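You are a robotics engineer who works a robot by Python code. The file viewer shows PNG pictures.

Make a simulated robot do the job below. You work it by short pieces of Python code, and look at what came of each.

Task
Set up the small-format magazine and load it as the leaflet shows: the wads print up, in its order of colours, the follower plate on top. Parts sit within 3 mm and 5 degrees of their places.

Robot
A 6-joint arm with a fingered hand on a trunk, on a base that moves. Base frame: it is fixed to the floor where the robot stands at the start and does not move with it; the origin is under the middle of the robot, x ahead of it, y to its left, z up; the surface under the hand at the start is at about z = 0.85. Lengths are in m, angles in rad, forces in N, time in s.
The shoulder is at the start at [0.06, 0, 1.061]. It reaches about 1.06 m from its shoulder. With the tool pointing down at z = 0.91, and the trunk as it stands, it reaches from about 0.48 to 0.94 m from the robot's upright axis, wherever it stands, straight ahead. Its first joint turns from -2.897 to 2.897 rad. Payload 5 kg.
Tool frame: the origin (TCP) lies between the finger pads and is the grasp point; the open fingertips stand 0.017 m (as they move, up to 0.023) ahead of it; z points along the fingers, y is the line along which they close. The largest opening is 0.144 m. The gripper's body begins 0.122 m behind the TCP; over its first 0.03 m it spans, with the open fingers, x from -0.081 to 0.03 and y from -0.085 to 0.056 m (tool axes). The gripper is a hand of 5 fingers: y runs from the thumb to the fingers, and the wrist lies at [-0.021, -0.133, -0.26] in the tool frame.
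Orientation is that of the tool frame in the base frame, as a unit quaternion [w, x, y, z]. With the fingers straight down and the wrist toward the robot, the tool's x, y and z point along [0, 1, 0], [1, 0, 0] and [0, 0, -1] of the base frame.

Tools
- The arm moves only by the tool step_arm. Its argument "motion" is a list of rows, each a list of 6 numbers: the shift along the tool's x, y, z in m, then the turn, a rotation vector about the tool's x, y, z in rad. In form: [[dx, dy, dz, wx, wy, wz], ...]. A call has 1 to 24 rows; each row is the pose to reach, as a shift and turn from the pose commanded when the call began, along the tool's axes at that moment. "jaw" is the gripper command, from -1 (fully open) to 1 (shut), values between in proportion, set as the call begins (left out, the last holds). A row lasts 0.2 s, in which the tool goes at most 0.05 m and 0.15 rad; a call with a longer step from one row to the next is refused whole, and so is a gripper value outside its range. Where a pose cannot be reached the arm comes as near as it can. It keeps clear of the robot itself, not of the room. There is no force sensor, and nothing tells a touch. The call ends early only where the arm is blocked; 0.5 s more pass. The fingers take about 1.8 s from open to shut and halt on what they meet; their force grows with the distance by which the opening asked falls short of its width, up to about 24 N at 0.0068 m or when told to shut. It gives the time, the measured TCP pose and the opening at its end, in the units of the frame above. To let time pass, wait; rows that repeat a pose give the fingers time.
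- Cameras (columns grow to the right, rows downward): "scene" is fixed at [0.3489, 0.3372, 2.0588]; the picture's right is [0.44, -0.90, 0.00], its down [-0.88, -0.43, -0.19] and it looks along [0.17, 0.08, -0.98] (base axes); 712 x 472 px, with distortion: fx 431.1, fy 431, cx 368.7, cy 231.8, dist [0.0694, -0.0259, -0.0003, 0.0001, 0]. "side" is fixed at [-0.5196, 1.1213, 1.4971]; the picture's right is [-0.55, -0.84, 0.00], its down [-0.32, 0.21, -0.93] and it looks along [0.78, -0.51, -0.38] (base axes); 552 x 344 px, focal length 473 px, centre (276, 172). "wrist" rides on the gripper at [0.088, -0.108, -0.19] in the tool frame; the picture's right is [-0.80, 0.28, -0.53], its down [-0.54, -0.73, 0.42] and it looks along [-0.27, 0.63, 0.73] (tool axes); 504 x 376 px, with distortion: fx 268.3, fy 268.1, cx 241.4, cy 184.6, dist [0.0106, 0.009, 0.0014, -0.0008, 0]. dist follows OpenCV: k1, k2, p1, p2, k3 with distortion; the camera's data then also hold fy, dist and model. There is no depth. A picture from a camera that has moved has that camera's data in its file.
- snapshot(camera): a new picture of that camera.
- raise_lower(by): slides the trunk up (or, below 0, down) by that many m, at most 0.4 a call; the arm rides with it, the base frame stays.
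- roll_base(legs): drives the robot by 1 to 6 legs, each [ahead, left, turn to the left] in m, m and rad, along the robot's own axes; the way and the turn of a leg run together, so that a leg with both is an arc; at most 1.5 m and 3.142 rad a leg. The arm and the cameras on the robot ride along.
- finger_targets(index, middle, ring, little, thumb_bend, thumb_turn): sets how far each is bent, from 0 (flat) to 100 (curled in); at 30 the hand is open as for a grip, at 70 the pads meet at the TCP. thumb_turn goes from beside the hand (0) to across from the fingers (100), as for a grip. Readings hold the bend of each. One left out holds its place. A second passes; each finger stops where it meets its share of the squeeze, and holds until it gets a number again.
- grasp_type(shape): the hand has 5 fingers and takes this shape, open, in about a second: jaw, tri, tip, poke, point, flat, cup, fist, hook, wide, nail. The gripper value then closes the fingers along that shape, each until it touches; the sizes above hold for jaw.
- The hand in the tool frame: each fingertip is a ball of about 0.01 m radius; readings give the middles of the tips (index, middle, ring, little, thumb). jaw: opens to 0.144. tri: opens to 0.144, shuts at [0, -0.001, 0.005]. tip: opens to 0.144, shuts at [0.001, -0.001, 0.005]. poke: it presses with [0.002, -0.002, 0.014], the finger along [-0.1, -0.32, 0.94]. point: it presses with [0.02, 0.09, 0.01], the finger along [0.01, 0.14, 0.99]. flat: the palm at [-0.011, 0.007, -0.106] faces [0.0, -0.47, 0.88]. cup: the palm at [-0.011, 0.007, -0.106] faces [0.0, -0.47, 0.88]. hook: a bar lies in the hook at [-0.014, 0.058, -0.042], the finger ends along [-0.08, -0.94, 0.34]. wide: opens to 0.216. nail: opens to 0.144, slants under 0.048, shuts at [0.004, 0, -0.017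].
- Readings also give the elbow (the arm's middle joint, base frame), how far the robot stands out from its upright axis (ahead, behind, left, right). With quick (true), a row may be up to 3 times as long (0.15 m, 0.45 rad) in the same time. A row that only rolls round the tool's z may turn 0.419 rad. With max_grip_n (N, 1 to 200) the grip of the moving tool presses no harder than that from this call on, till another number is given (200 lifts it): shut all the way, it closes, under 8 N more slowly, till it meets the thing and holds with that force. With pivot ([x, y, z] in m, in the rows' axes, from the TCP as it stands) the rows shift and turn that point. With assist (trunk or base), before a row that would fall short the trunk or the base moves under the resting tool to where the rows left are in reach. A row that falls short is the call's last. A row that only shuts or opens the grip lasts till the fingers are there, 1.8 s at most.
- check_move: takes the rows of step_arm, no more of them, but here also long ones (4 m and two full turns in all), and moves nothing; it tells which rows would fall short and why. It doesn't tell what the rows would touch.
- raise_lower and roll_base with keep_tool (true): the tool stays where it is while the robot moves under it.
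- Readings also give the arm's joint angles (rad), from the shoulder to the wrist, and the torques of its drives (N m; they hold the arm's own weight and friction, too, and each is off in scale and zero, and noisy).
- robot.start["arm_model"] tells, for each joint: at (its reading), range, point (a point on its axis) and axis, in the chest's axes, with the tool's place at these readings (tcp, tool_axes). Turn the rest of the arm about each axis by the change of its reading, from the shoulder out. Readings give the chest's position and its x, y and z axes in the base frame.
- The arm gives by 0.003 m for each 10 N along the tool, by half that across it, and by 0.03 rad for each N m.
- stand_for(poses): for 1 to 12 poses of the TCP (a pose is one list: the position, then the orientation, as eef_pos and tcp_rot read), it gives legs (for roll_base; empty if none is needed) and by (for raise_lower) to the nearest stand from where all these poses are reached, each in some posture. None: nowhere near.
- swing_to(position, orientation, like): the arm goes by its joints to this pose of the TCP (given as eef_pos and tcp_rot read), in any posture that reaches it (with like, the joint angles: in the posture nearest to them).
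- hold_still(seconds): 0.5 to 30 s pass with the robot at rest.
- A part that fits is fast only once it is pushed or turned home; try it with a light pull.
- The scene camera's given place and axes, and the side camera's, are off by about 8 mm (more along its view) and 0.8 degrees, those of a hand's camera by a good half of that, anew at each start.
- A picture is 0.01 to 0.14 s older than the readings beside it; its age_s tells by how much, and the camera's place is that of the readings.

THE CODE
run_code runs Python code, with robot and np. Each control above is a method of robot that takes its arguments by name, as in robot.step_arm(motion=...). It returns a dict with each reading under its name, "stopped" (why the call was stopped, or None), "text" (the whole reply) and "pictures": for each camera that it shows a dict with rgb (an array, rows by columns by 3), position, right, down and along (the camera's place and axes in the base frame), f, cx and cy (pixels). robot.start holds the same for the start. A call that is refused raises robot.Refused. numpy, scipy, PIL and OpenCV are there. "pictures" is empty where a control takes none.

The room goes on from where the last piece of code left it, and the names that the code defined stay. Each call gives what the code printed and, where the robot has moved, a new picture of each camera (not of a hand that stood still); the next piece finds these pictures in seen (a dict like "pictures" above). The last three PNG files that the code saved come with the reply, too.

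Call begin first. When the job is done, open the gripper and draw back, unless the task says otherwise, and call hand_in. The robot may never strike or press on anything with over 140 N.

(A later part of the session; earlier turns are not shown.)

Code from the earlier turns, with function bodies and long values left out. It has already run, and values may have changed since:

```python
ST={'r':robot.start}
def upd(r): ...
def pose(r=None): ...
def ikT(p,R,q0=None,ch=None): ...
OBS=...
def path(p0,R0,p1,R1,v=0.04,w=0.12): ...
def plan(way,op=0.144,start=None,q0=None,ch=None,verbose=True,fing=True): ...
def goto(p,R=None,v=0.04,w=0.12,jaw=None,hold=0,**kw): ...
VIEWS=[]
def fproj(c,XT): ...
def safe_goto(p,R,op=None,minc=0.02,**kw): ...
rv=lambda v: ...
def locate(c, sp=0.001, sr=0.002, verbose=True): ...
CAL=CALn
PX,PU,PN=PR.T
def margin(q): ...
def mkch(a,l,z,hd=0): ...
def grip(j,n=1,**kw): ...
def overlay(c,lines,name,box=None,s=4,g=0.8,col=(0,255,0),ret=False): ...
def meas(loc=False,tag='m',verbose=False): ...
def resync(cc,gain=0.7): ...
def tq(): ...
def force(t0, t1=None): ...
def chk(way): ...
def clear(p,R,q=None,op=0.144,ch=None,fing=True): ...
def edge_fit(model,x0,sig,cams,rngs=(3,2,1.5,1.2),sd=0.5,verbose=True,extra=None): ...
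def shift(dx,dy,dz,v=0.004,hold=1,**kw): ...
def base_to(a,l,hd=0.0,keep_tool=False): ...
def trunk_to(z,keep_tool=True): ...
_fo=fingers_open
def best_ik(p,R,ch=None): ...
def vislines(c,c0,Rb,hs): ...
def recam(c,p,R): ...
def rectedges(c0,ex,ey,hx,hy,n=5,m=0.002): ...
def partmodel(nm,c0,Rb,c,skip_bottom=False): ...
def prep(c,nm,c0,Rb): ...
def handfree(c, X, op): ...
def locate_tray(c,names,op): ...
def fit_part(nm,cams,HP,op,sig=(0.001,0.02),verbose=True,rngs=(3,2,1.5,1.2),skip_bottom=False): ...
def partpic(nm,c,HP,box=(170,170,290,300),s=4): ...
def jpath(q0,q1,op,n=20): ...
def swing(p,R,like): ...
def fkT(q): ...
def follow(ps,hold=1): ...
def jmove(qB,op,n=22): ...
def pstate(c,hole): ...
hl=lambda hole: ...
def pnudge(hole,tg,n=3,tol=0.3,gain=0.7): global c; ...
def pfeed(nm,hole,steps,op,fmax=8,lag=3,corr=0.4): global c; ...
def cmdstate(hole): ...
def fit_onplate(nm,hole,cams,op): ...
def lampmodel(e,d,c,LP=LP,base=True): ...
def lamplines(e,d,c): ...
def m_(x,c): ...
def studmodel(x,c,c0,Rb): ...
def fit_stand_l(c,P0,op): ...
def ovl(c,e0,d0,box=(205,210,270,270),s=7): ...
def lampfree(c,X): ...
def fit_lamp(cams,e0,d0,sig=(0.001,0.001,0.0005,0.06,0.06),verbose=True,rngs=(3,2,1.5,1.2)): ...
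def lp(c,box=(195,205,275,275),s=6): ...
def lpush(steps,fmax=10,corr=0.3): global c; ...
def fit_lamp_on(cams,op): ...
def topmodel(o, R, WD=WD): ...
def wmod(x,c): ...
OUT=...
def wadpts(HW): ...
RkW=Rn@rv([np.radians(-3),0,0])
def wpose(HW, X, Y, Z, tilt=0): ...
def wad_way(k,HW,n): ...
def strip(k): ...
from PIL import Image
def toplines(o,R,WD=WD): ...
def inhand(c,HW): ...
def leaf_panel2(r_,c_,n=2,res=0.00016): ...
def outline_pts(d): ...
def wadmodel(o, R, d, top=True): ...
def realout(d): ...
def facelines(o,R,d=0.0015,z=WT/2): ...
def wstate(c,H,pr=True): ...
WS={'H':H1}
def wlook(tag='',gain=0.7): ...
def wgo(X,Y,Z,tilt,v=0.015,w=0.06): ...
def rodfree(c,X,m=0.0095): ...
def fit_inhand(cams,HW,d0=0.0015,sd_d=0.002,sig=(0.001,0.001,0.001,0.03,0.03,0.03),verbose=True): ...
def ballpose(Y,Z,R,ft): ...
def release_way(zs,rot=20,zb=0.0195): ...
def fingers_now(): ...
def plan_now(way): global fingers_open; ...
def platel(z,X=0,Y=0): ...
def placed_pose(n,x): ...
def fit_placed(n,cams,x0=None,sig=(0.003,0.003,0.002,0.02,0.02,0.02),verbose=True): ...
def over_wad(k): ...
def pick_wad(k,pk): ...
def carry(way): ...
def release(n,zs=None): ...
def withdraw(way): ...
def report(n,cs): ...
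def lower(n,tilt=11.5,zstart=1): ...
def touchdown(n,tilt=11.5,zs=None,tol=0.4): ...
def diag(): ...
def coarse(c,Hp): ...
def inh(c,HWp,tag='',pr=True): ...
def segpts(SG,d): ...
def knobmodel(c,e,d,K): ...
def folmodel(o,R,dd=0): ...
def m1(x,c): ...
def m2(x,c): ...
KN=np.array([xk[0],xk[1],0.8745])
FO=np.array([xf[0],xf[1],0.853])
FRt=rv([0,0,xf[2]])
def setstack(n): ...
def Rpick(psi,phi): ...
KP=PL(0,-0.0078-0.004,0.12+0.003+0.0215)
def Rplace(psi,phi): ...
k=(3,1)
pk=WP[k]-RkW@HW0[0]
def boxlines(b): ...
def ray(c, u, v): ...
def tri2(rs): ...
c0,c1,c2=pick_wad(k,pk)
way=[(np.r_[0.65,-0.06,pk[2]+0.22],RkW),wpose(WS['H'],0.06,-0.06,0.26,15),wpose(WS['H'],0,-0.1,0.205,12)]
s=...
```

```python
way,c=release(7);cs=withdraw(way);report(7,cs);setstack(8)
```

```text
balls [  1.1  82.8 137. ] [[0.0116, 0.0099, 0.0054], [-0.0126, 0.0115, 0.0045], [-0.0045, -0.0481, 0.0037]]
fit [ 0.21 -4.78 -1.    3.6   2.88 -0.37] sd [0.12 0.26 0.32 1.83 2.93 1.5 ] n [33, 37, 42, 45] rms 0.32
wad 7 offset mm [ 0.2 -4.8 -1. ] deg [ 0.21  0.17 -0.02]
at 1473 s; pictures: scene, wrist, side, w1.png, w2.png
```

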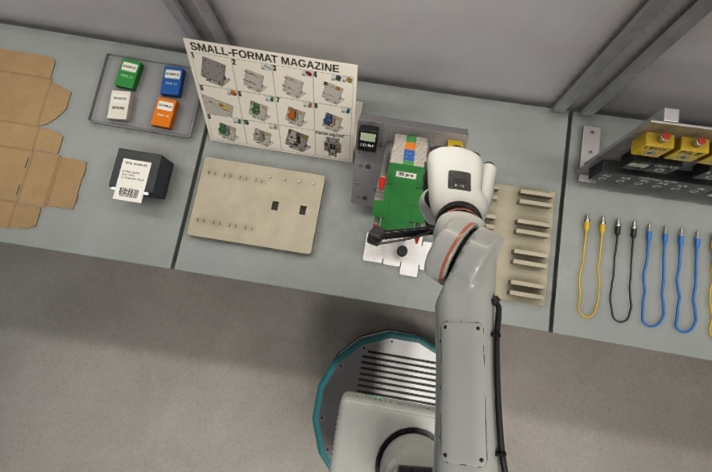

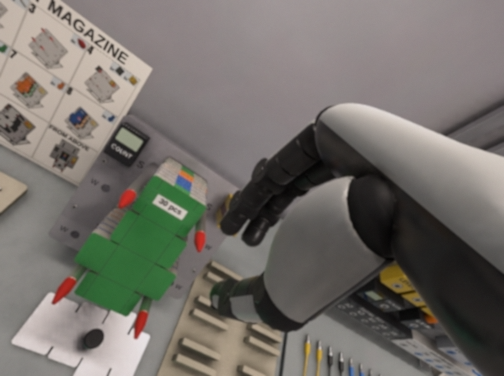

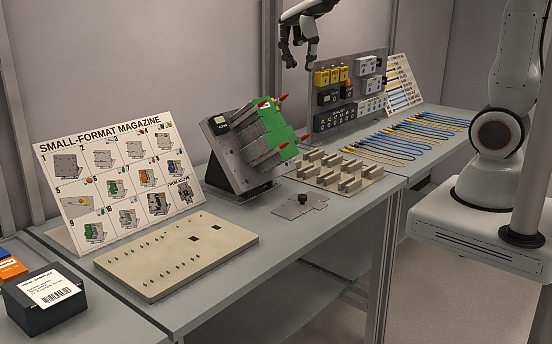

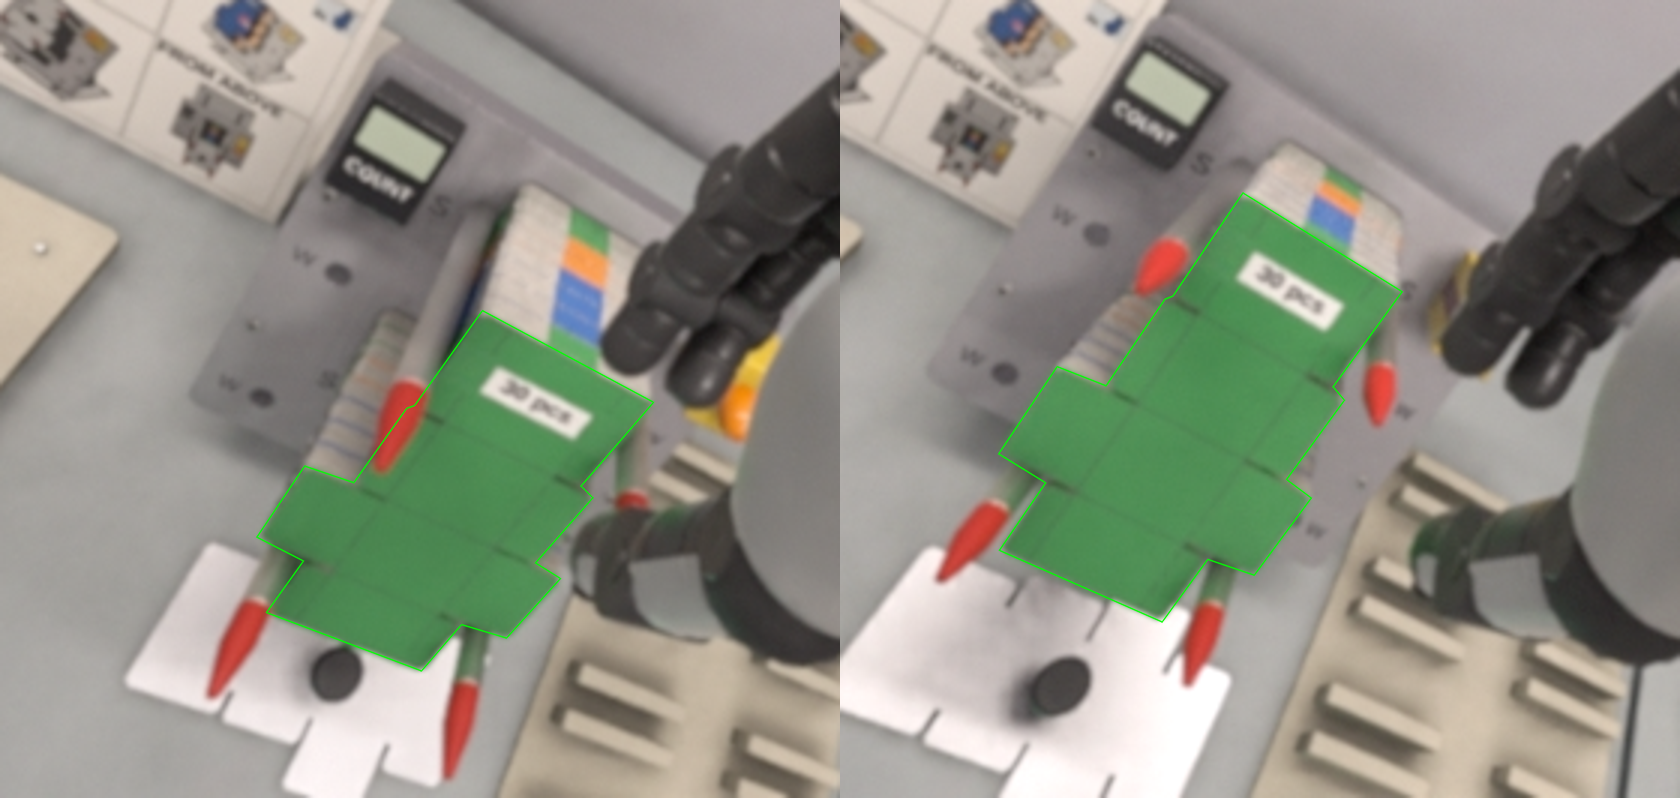

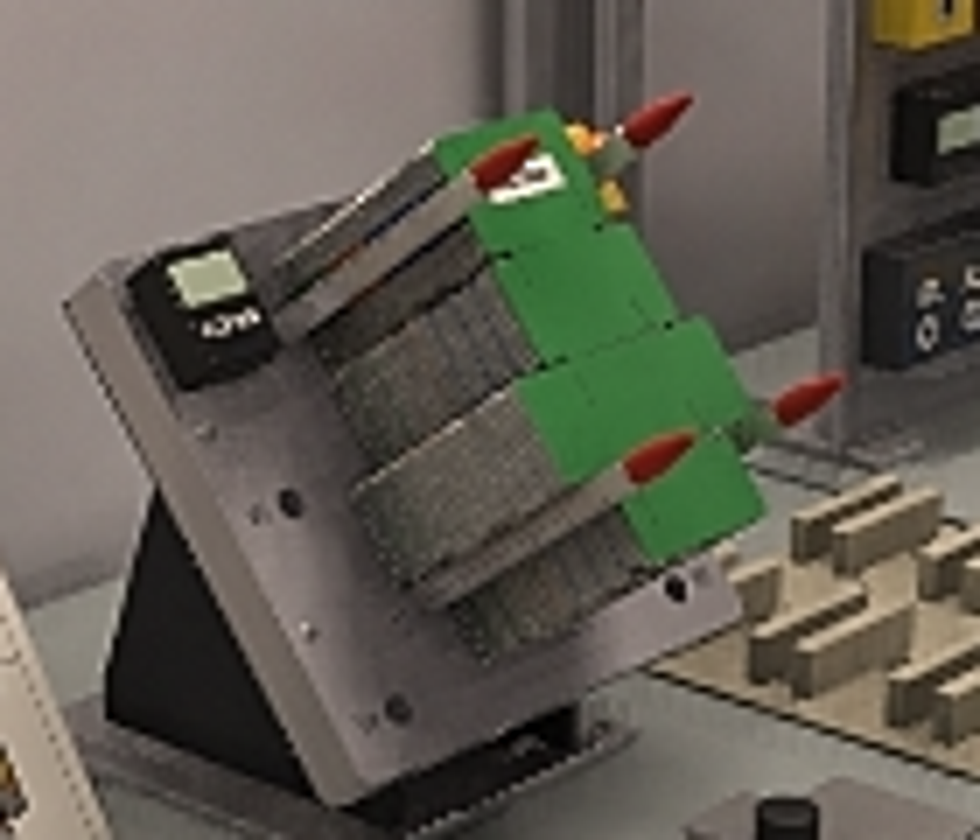

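```python
OBS.pop('follower',None)
KN2=KN-[0.058,0,0]
qn=np.array([0,0.2,0,1.8,0,0.6,-0.3])
res=[]
for a_ in (0.05,-0.03,-0.10,-0.18):
  for l_ in (0.074,0.2,0.35):
    for z_ in (0.95,0.85,0.75,0.65):
        ch=mkch(a_,l_,z_)
        q2,e2=ikT(KN2,Rpick(90,0),qn,ch)
        if e2>1e-3 or q2[5]<0:continue
        for psi,phi in ((135,-22),(150,-25)):
            q=q2;ok=True;mm=margin(q2)
            for p,R in path(KN2,Rpick(90,0),KN2,Rpick(psi,phi),0.02,0.1)+path(KN2,Rpick(psi,phi),KN,Rpick(psi,phi),0.02,0.1):
                q_,e=ikT(p,R,q,ch)
                if e>1e-3 or np.abs(q_-q).max()>0.5:ok=False;break
                q=q_;mm=min(mm,margin(q))
            if ok:res.append((round(float(mm),2),a_,l_,z_,psi,np.round(q2,2).tolist(),np.round(q,2).tolist()))
for x in sorted(res,key=lambda x:-x[0])[:14]:print(x)
for psi,phi in ((135,-22),(150,-25),(145,-22)):
    R=Rpick(psi,phi);cl=clear(KN-R@[0,0,0.005],R,None,0.045);print(psi,phi,sorted(cl.items(),key=lambda kv:kv[1][0])[:4])
R=Rpick(90,0);cl=clear(KN2-R@[0,0,0.005],R,None,0.045);print(sorted(cl.items(),key=lambda kv:kv[1][0])[:4])
R=Rplace(90,0);cl=clear(KP-R@[0,0,0.005],R,None,0.045);print(sorted(cl.items(),key=lambda kv:kv[1][0])[:6])
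```

```text
(1.12, -0.1, 0.074, 0.65, 150, [-0.15, 0.09, 0.0, 1.24, -0.49, 1.39, -0.24], [-0.29, 0.15, 0.0, 1.26, -0.99, 1.45, 1.12])
(1.11, -0.1, 0.074, 0.65, 135, [-0.15, 0.09, 0.0, 1.24, -0.49, 1.39, -0.24], [-0.21, 0.13, 0.0, 1.27, -0.76, 1.32, 0.81])
(1.08, -0.1, 0.2, 0.65, 135, [0.13, 0.09, 0.0, 1.24, -0.31, 1.38, -0.53], [0.06, 0.1, 0.0, 1.3, -0.54, 1.22, 0.56])
(1.05, -0.1, 0.2, 0.65, 150, [0.13, 0.09, 0.0, 1.24, -0.31, 1.38, -0.53], [-0.03, 0.09, 0.0, 1.33, -0.79, 1.28, 0.94])
(1.04, -0.1, 0.35, 0.65, 135, [0.43, 0.22, 0.0, 1.07, -0.16, 1.49, -0.87], [0.36, 0.2, 0.0, 1.18, -0.31, 1.21, 0.22])
(1.04, -0.1, 0.35, 0.65, 150, [0.43, 0.22, 0.0, 1.07, -0.16, 1.49, -0.87], [0.29, 0.15, 0.0, 1.26, -0.53, 1.18, 0.63])
(1.04, -0.18, 0.074, 0.75, 150, [-0.12, 0.27, 0.0, 1.27, -0.4, 1.13, -0.16], [-0.25, 0.34, 0.0, 1.25, -0.94, 1.23, 1.28])
(1.02, -0.18, 0.074, 0.75, 135, [-0.12, 0.27, 0.0, 1.27, -0.4, 1.13, -0.16], [-0.18, 0.32, 0.0, 1.26, -0.71, 1.09, 0.94])
(1.0, -0.03, 0.35, 0.65, 135, [0.5, 0.03, 0.0, 1.31, -0.11, 1.46, -0.94], [0.42, -0.0, 0.0, 1.41, -0.25, 1.17, 0.16])
(0.94, -0.18, 0.2, 0.75, 150, [0.11, 0.26, 0.0, 1.27, -0.23, 1.13, -0.44], [-0.02, 0.29, 0.0, 1.33, -0.77, 1.07, 1.11])
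(0.93, -0.03, 0.074, 0.65, 150, [-0.17, -0.11, 0.0, 1.46, -0.5, 1.37, -0.2], [-0.34, -0.05, 0.0, 1.48, -1.01, 1.45, 1.18])
(0.93, -0.03, 0.35, 0.65, 150, [0.5, 0.03, 0.0, 1.31, -0.11, 1.46, -0.94], [0.33, -0.05, 0.0, 1.48, -0.48, 1.13, 0.6])
(0.93, -0.18, 0.2, 0.75, 135, [0.11, 0.26, 0.0, 1.27, -0.23, 1.13, -0.44], [0.05, 0.29, 0.0, 1.3, -0.51, 0.99, 0.7])
(0.92, -0.03, 0.074, 0.65, 135, [-0.17, -0.11, 0.0, 1.46, -0.5, 1.37, -0.2], [-0.24, -0.07, 0.0, 1.49, -0.78, 1.31, 0.86])
135 -22 [('table', (0.01, 12)), ('stack', (0.023, 5)), ('rod_ll', (0.034, 0)), ('rod_lr', (0.046, 8))]
150 -25 [('table', (0.009, 12)), ('rod_ll', (0.022, 0)), ('stack', (0.035, 5)), ('rod_lr', (0.056, 8))]
145 -22 [('table', (0.01, 12)), ('rod_ll', (0.02, 0)), ('stack', (0.027, 5)), ('rod_lr', (0.049, 8))]
[('table', (0.014, 11)), ('stack', (0.028, 5)), ('rod_lr', (0.052, 6)), ('stackw', (0.068, 6))]
[('rod_lr', (0.014, 24)), ('stack', (0.014, 11)), ('stackw', (0.014, 12)), ('rod_ll', (0.035, 20)), ('rod_ur', (0.045, 14)), ('rod_ul', (0.055, 20))]
at 1473 s; pictures: none, as the robot has not moved
```

```python
ch=mkch(-0.06,0.16,0.80)
R1=Rpick(138,-22);R2=Rpick(90,0);R3=Rplace(90,0)
off=np.array([0,0,0.005])
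start=(np.array([0.47,0.2,1.12]),R2)
q0,e=ikT(*start,qn,ch);print(np.round(q0,2),e)
seq=[(np.array([0.52,0.17,0.95]),R1),(KN+[-0.03,0,0.035]-R1@off,R1),(KN+[0,0,0.025]-R1@off,R1),(KN-R1@off,R1),(KN2-R1@off,R1),(KN2+[0,0,0.03]-R1@off,R1),(KN2+[0,0,0.03]-R2@off,R2),(KN2-R2@off,R2),(KN2+[-0.04,0,0.02]-R2@off,R2),(np.array([0.47,0.17,1.0]),R2),(np.array([0.50,0.19,1.17]),R2),(KP+PN*0.11,R3),(KP+PN*0.06,R3),(KP-R3@off,R3)]
plan(seq,op=0.05,start=start,q0=q0,ch=ch)
```

```text
[-0.06 -0.13  0.    1.22 -0.55  1.69 -0.46] 7.36134535752216e-07
ik 0.0000 dq 0.09 [-0.09 -0.29  0.    1.88 -0.68  1.07  0.91] {'rod_lr': (0.036, 16)}
ik 0.0000 dq 0.04 [-0.05 -0.14  0.    1.83 -0.65  0.94  0.95] {'table': (0.045, 12), 'rod_lr': (0.039, 5), 'stack': (0.038, 18)}
ik 0.0000 dq 0.04 [-0.05 -0.06  0.    1.77 -0.65  0.91  0.97] {'table': (0.035, 12), 'plate': (0.054, 14), 'rod_lr': (0.027, 8), 'rod_ll': (0.041, 0), 'stack': (0.016, 5), 'stackw': (0.043, 5)}
ik 0.0000 dq 0.03 [-0.05 -0.05  0.    1.83 -0.65  0.85  1.02] {'table': (0.01, 12), 'plate': (0.055, 14), 'rod_lr': (0.037, 8), 'rod_ll': (0.03, 0), 'rackbase': (0.056, 25), 'stack': (0.019, 5), 'stackw': (0.05, 5)}
ik 0.0000 dq 0.06 [-0.06 -0.22  0.    1.98 -0.66  0.85  1.03] {'table': (0.01, 12), 'rod_lr': (0.059, 8), 'rod_ll': (0.049, 0), 'rackbase': (0.056, 25), 'stack': (0.038, 5)}
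ik 0.0000 dq 0.04 [-0.06 -0.22  0.    1.92 -0.65  0.93  0.96] {'table': (0.025, 12)}
ik 0.0000 dq 0.08 [ 0.05 -0.1   0.    1.73 -0.23  1.01 -0.33] {'table': (0.04, 12), 'rod_lr': (0.029, 6), 'stack': (0.023, 18), 'stackw': (0.054, 6)}
ik 0.0000 dq 0.04 [ 0.05 -0.1   0.    1.8  -0.2   0.92 -0.31] {'table': (0.014, 11), 'rod_lr': (0.04, 6), 'stack': (0.024, 5)}
ik 0.0000 dq 0.04 [ 0.05 -0.21  0.    1.86 -0.22  0.99 -0.33] {'table': (0.021, 11), 'rod_lr': (0.055, 6), 'stack': (0.039, 5)}
ik 0.0000 dq 0.05 [ 0.03 -0.28  0.    1.68 -0.34  1.29 -0.4 ] {'table': (0.051, 11), 'rod_lr': (0.053, 6)}
ik 0.0000 dq 0.14 [-0.02  0.07  0.    0.85 -0.64  1.92 -0.6 ] {'rod_lr': (0.052, 17)}
ik 0.0000 dq 0.09 [-0.43 -0.06  0.    1.33 -1.47  1.69  1.74] {}
ik 0.0000 dq 0.03 [-0.39  0.01  0.    1.33 -1.43  1.59  1.82] {'rod_ur': (0.049, 11), 'rod_lr': (0.031, 12), 'rod_ul': (0.059, 13), 'rod_ll': (0.041, 13)}
ik 0.0000 dq 0.03 [-0.35  0.11  0.    1.31 -1.4   1.5   1.9 ] {'rod_ur': (0.045, 14), 'rod_lr': (0.014, 24), 'rod_ul': (0.055, 20), 'rod_ll': (0.035, 20), 'stack': (0.014, 13), 'stackw': (0.014, 13)}
at 1473 s; pictures: none, as the robot has not moved
```

```python
upd(robot.grasp_type(shape='tri'));grip(0.35,3,max_grip_n=200);print(ST['r']['opening'])
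base_to(-0.06,0.16);print(pose()[0])
t=chk([start]).split('\n')[0];print(t);assert t.startswith('every')
safe_goto(*start,op=0.05,minc=0.03,v=0.03,hold=1)
trunk_to(0.80);print(pose()[0],ST['r']['joint angles'])
print(chk(seq))
```

```text
0.0459
chest [-0.0583  0.1603  1.1772]
[0.5596 0.2268 1.2743]
every row is in reach
chest [-0.059   0.16    0.7988] [-0.208, 0.382]
[0.4699 0.2007 1.1194] [-0.058, -0.141, 0.0, 1.234, -0.543, 1.681, -0.459]
every row is in reach
fingertips at the last pose, as now bent (base frame): [[0.599, 0.347, 1.109], [0.586, 0.343, 1.09], [0.496, 0.361, 1.124], [0.478, 0.357, 1.116], [0.572, 0.41, 1.1]]
at 1486 s; pictures: scene, wrist, side
```

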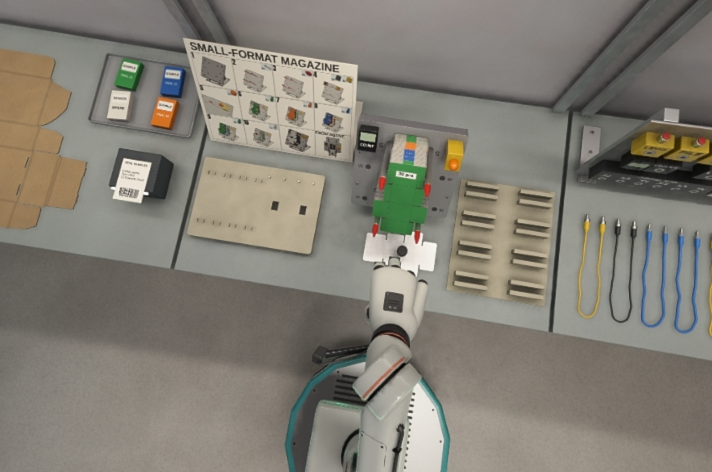

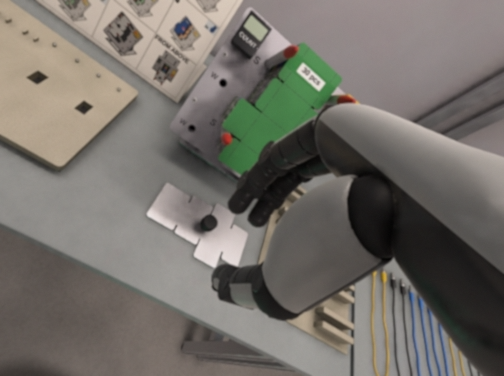

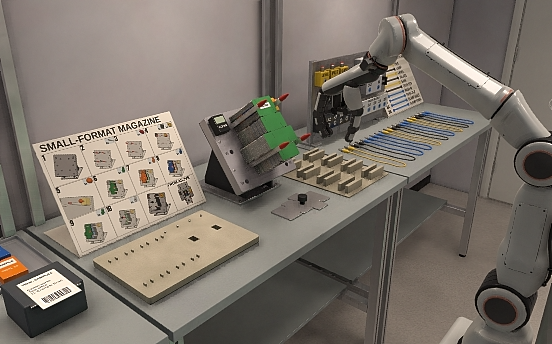

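```python
safe_goto(*seq[0],op=0.05,minc=0.025,v=0.025,w=0.1,hold=1)
safe_goto(*seq[1],op=0.05,minc=0.025,v=0.015,hold=1)
c=meas(True,verbose=True);print(resync(c,0.7))
def follines(o,R,K=(0,-0.0078),r=0.015,hs=(0.0145,0.029)):
    return [np.array([o+R@[x,y,0] for x,y in OUT])]+[np.array([o+R@[K[0]+r*np.cos(t),K[1]+r*np.sin(t),h] for t in np.linspace(0,6.3,30)]) for h in hs]
overlay(c,follines(FO,FRt),'w1.png',box=(60,130,330,370),s=4)
r=robot.snapshot(camera='side');im=r['pictures']['side']['rgb']
Image.fromarray(im[100:230,230:380]).resize((1050,910),Image.BICUBIC).save('w2.png')
```

```text
locate: no features
(array([ 0.5986, -0.4211, -1.226 ]), array([0.0005, 0.288 , 0.4442]))
at 1490 s; pictures: scene, wrist, side, w1.png, w2.png
```

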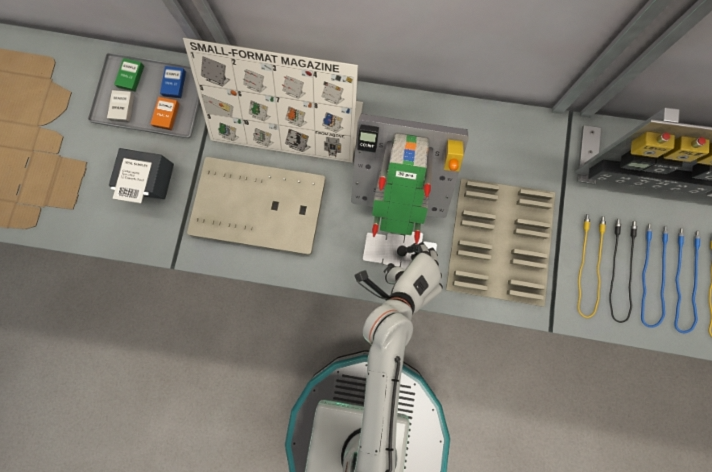

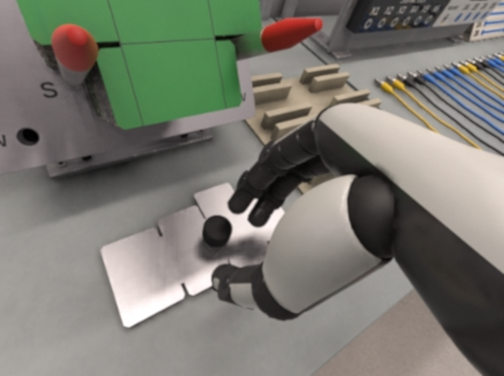

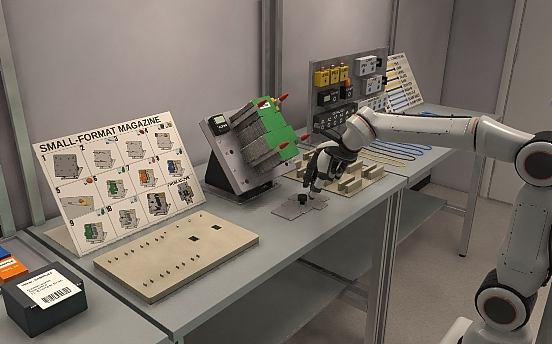

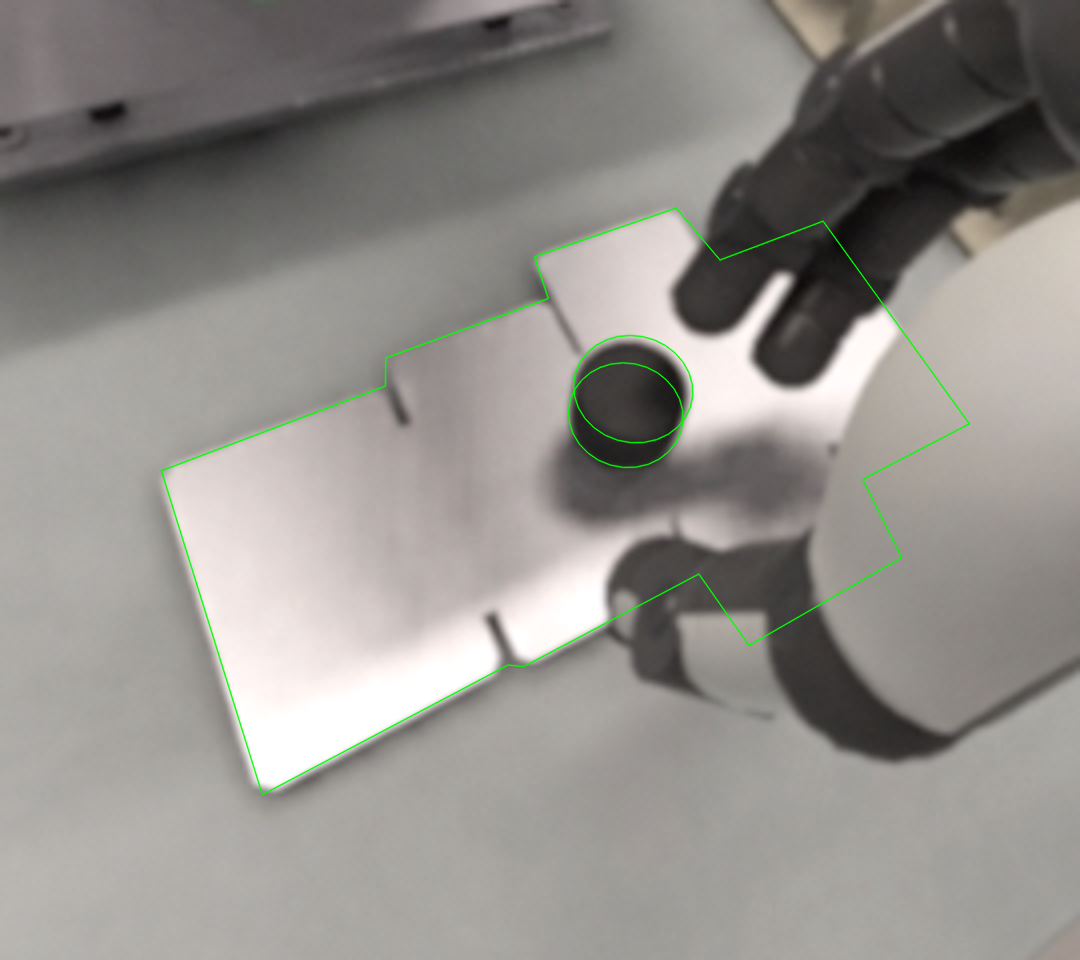

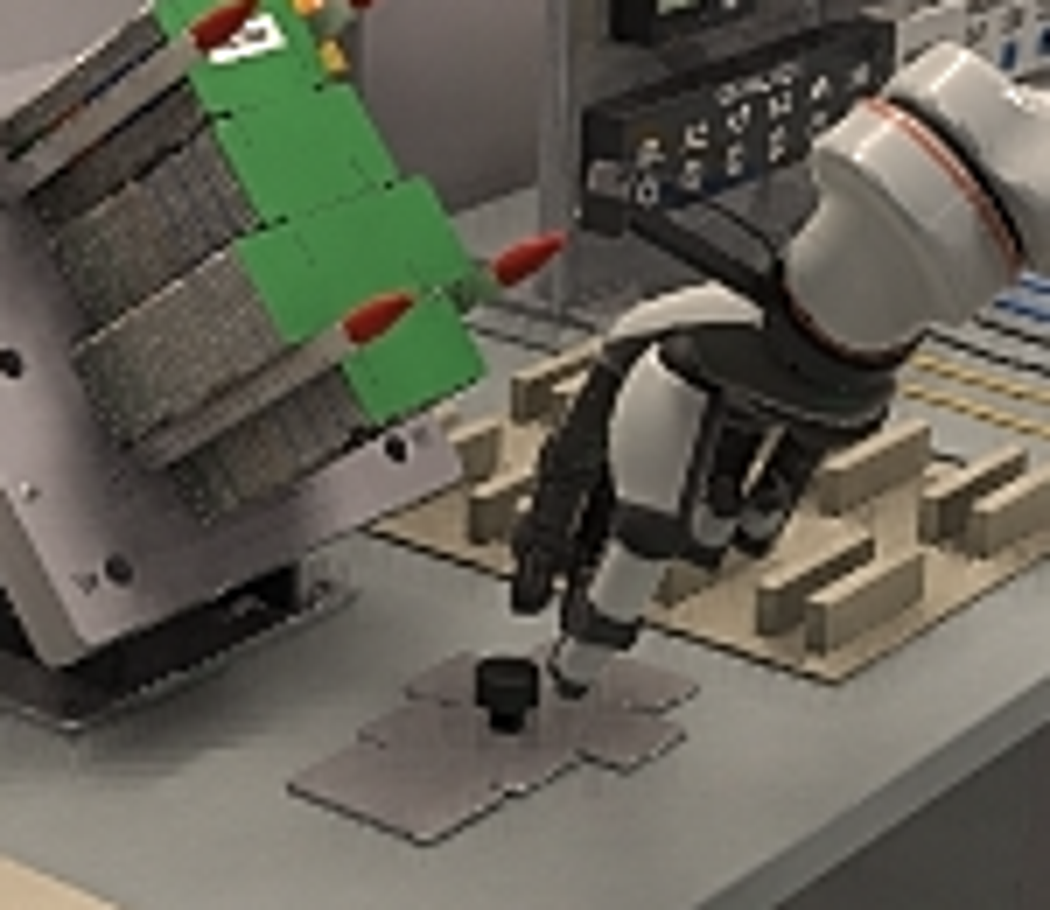

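```python
goto(KN+[-0.005,0,0.024]-R1@off,R1,v=0.008,hold=1);c=meas(False);print(resync(c,0.5))
goto(KN+[0,0,0.010]-R1@off,R1,v=0.005,hold=1);c=meas(False);print(resync(c,0.4))
goto(KN-R1@off,R1,v=0.004,hold=1);c0=meas(False);t0=tq()
print(c0['tp']+c0['tR']@off-KN,clear(c0['tp'],c0['tR'],None,0.046)['stack'])
r=grip(1,4,max_grip_n=7);c1=meas(False);print(r['opening'],np.array(r['fingertips'])[[0,1,4]].tolist(),force(t0))
Image.fromarray(np.hstack([overlay(c,follines(FO,FRt),None,box=(80,150,320,370),s=4,ret=True) for c in (c0,c1)])).save('w1.png')
r=robot.snapshot(camera='side');im=r['pictures']['side']['rgb']
Image.fromarray(im[100:230,230:380]).resize((1050,910),Image.BICUBIC).save('w2.png')
```

```text
(array([ 0.0835, -0.1491, -0.8366]), array([ 0.0774, -0.0589, -0.1416]))
(array([-1.1918, -1.0426, -0.8757]), array([-0.01  , -0.049 , -0.1519]))
[ 0.0005  0.0003 -0.0006] (0.024, 5)
0.0258 [[0.0119, 0.0204, 0.0045], [-0.0118, 0.0211, 0.0047], [0.0002, -0.0236, 0.0047]] [ 1.6119  1.107  -0.6248]
at 1496 s; pictures: scene, wrist, side, w1.png, w2.png
```

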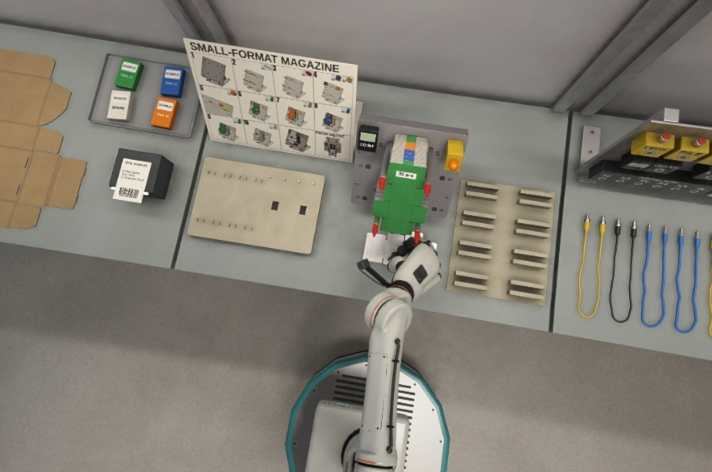

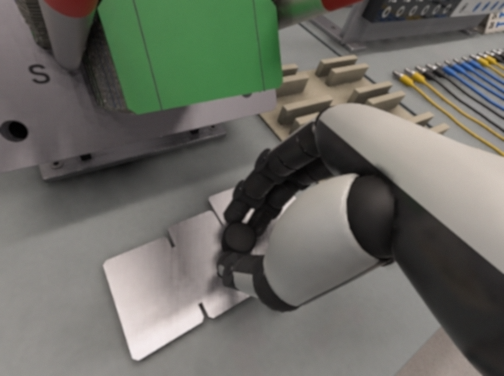

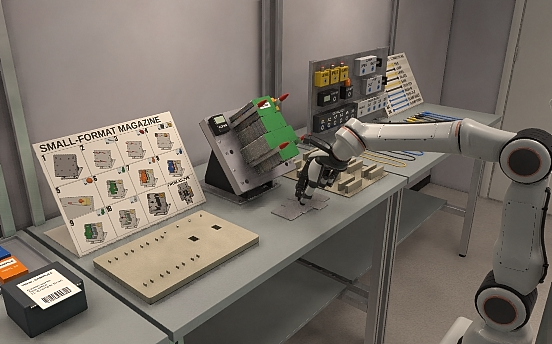

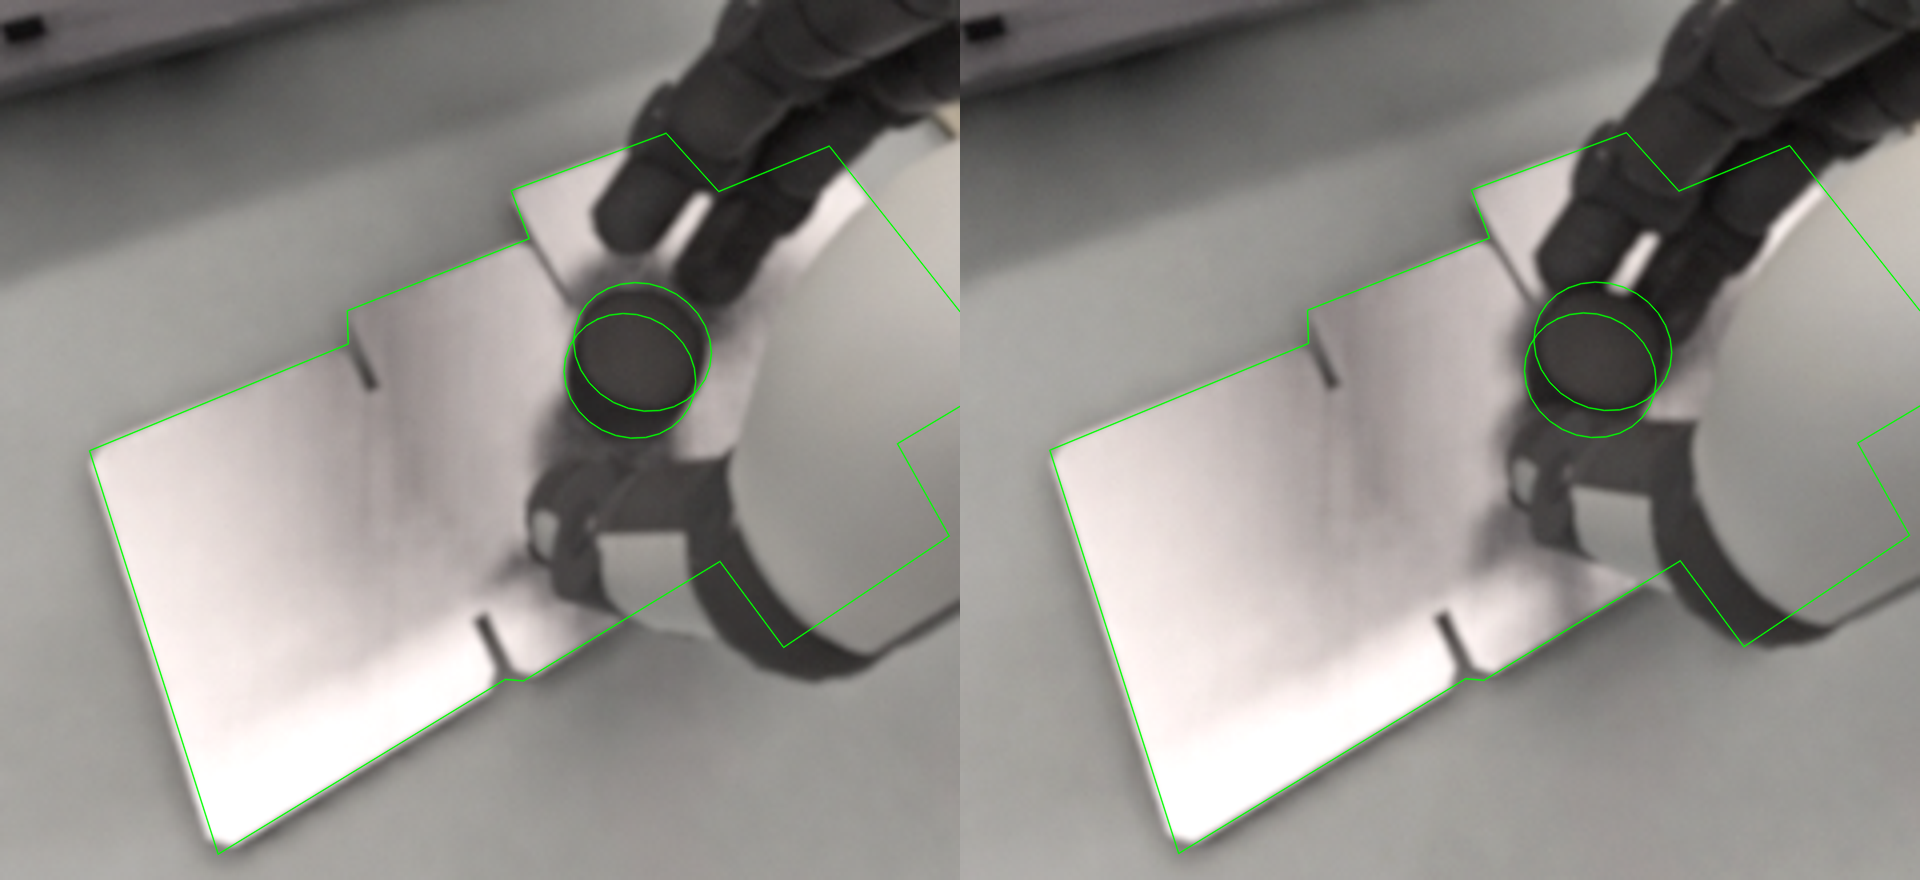

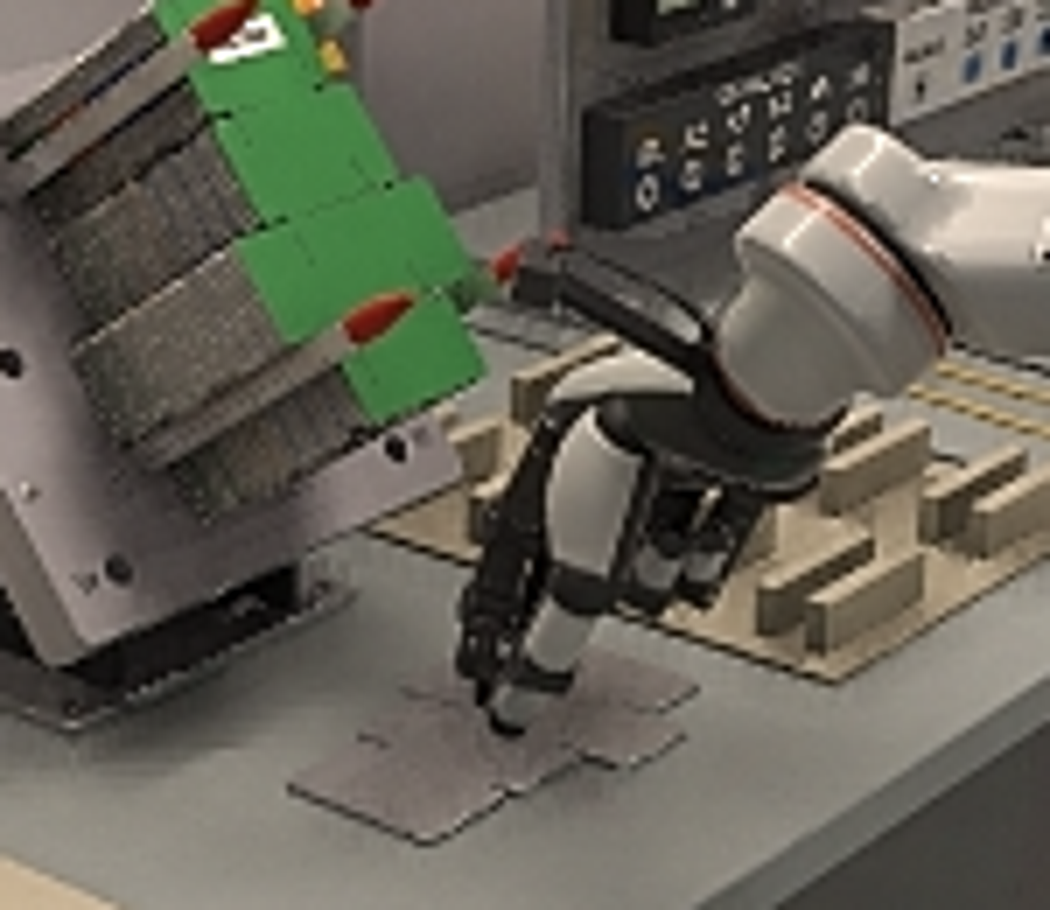

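```python
r=grip(1,3,max_grip_n=12);print(r['opening'],np.array(r['fingertips'])[[0,1,4]].tolist())
goto(KN+[0,0,0.004]-R1@off,R1,v=0.002,hold=1);c2=meas(False)
goto(KN2+[0,0,0.004]-R1@off,R1,v=0.008,hold=1);c3=meas(False);t0=tq()
goto(KN2+[0,0,-0.0005]-R1@off,R1,v=0.002,hold=1);c4=meas(False);print(force(t0))
FO2=FO-[0.058,0,0]
Image.fromarray(np.hstack([overlay(c,follines(o,FRt),None,box=(80,150,320,370),s=4,ret=True) for c,o in ((c3,FO2+[0,0,0.004]),(c4,FO2))])).save('w1.png')
```

```text
0.0252 [[0.0128, 0.0186, 0.0048], [-0.0128, 0.0197, 0.0065], [-0.0001, -0.0227, 0.0034]]
[ 1.6684 -0.1931  1.4676]
at 1501 s; pictures: scene, wrist, side, w1.png
```

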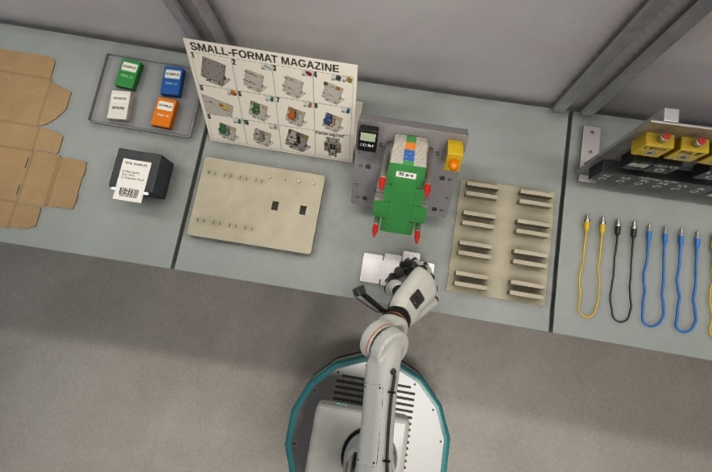

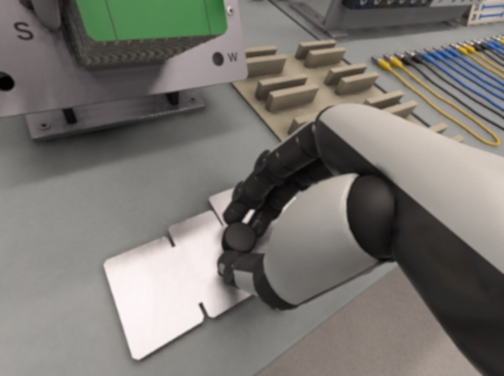

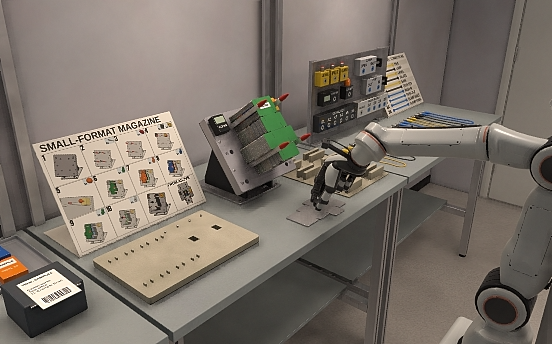

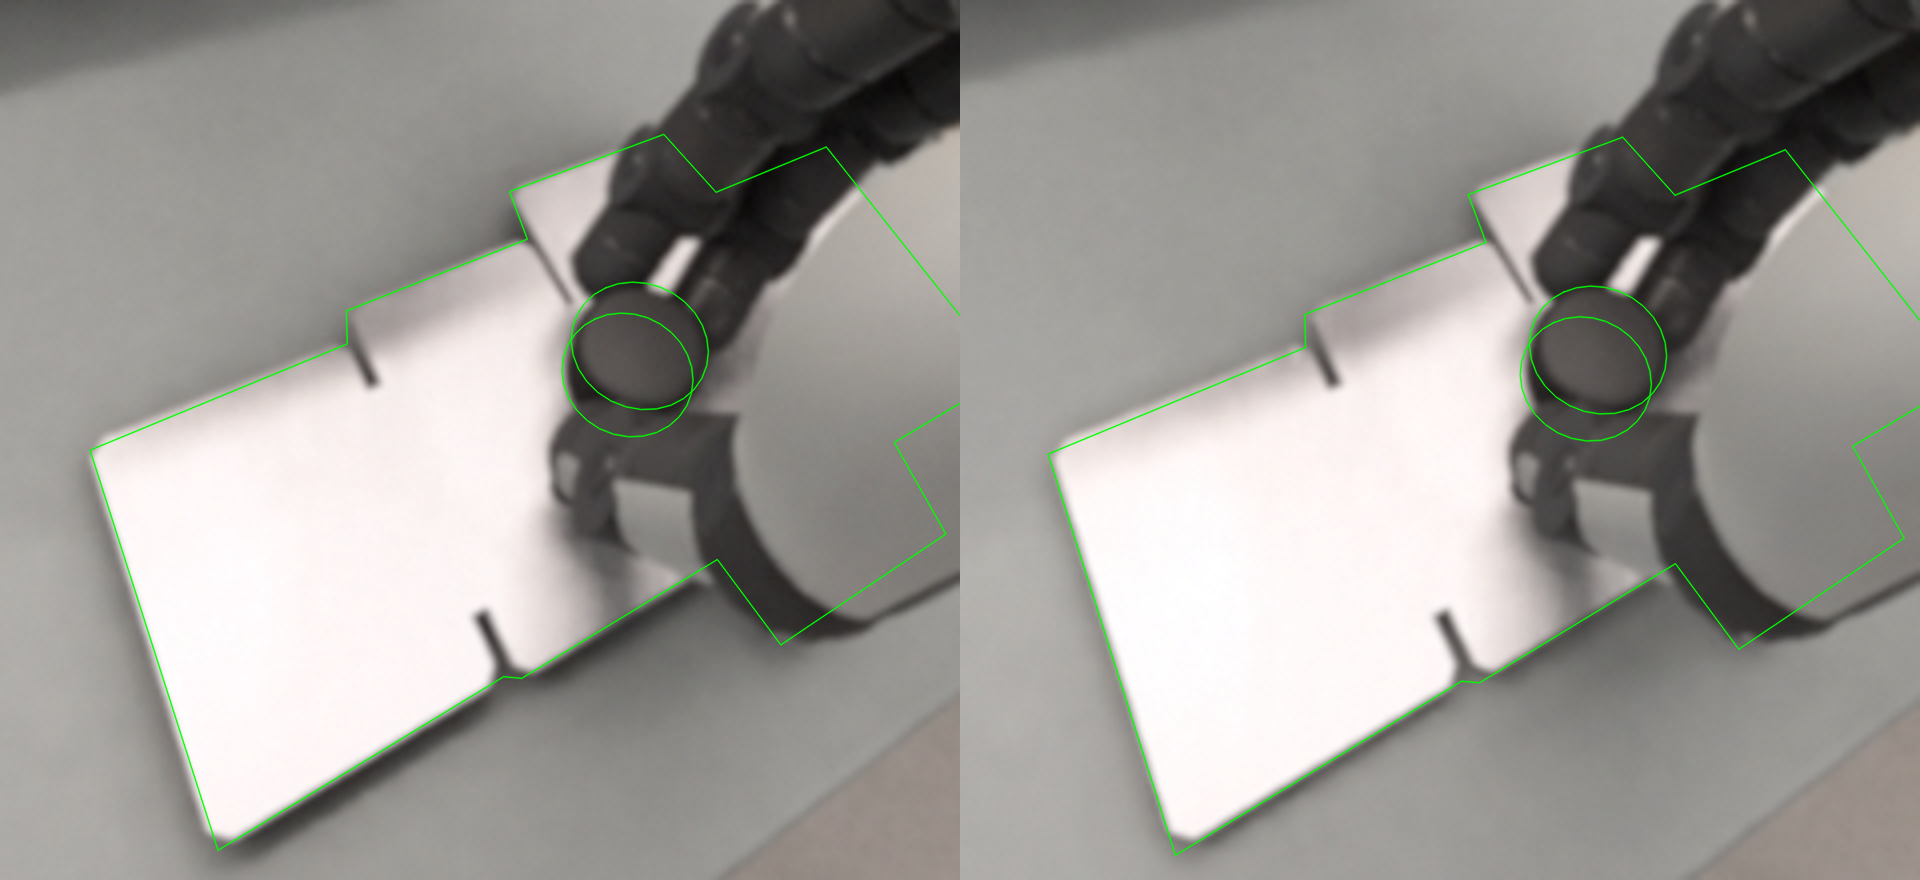

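```python
grip(0.35,3,max_grip_n=200);print(ST['r']['opening'])
goto(KN2+[0,0,0.026]-R1@off,R1,v=0.008,hold=1);ca=meas(True)
safe_goto(KN2+[-0.003,0,0.026]-R2@off,R2,op=0.046,minc=0.015,v=0.01,w=0.08,hold=1);cb=meas(False);print(resync(cb,0.6))
def fvis(c,X):
    Ff=_fo(2*((c['tips'][0][1]+c['tips'][1][1])/2-0.01));Ft=_fo(2*(-c['tips'][4][1]-0.01));Ff[[2,9,10,11,12]]=Ft[[2,9,10,11,12]]
    Xt=(X-c['tp'])@c['tR'];v=Xt-CAL['p'];L=np.linalg.norm(v,axis=1,keepdims=True);v=v/L;u=fproj(c,X)
    w=Ff[None,:,:3]-CAL['p'];t=(w*v[:,None]).sum(2);d=np.linalg.norm(w-t[...,None]*v[:,None],axis=2)
    pal=(u[:,0]>256)&(u[:,1]<312+(u[:,0]-300).clip(0)*-0.6)
    return ~((d<Ff[None,:,3]+0.004)&(t<L+0.004)).any(1)&~pal&(u[:,0]>4)&(u[:,1]>4)&(u[:,0]<500)&(u[:,1]<372)
def fit_fol(cams,o,R,sig,rods=False,verbose=True,rngs=(4,3,2,1.5,1.2),posefn=None):
    km={}
    pf=posefn or (lambda c,x:(o+R@x[:3],R@rv(x[3:6])))
    for c in cams:
        X,_=folmodel(*pf(c,np.zeros(6)));m=fvis(c,X)
        if rods:m&=rodfree(c,X)
        km[id(c)]=m;c['mask']=False;c['thr']=0.006
    def model(x,c):
        X,Tn=folmodel(*pf(c,x));return X[km[id(c)]],Tn[km[id(c)]]
    return edge_fit(model,np.zeros(6),sig,cams,rngs=rngs,verbose=verbose)
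x=fit_fol([cb],FO2,FRt,[0.003,0.003,0.0003,1e-4,1e-4,0.03])
FO2b,FR2b=FO2+FRt@x[:3],FRt@rv(x[3:]);KN2b=FO2b+FR2b@[0,-0.0078,0.0215];print(KN2b,KN2)
overlay(cb,follines(FO2b,FR2b),'w1.png',box=(80,130,330,370),s=4)
```

```text
0.0466
(array([-0.4258,  0.5365,  0.6525]), array([-0.2634, -0.1177, -0.1923]))
fit [-0.3  -0.41  0.27  0.   -0.   -1.43] sd [0.16 0.14 0.25 0.1  0.1  2.23] n [31] rms 0.24
[0.5484 0.1612 0.8748] [0.5485 0.1617 0.8745]
at 1507 s; pictures: scene, wrist, side, w1.png
```

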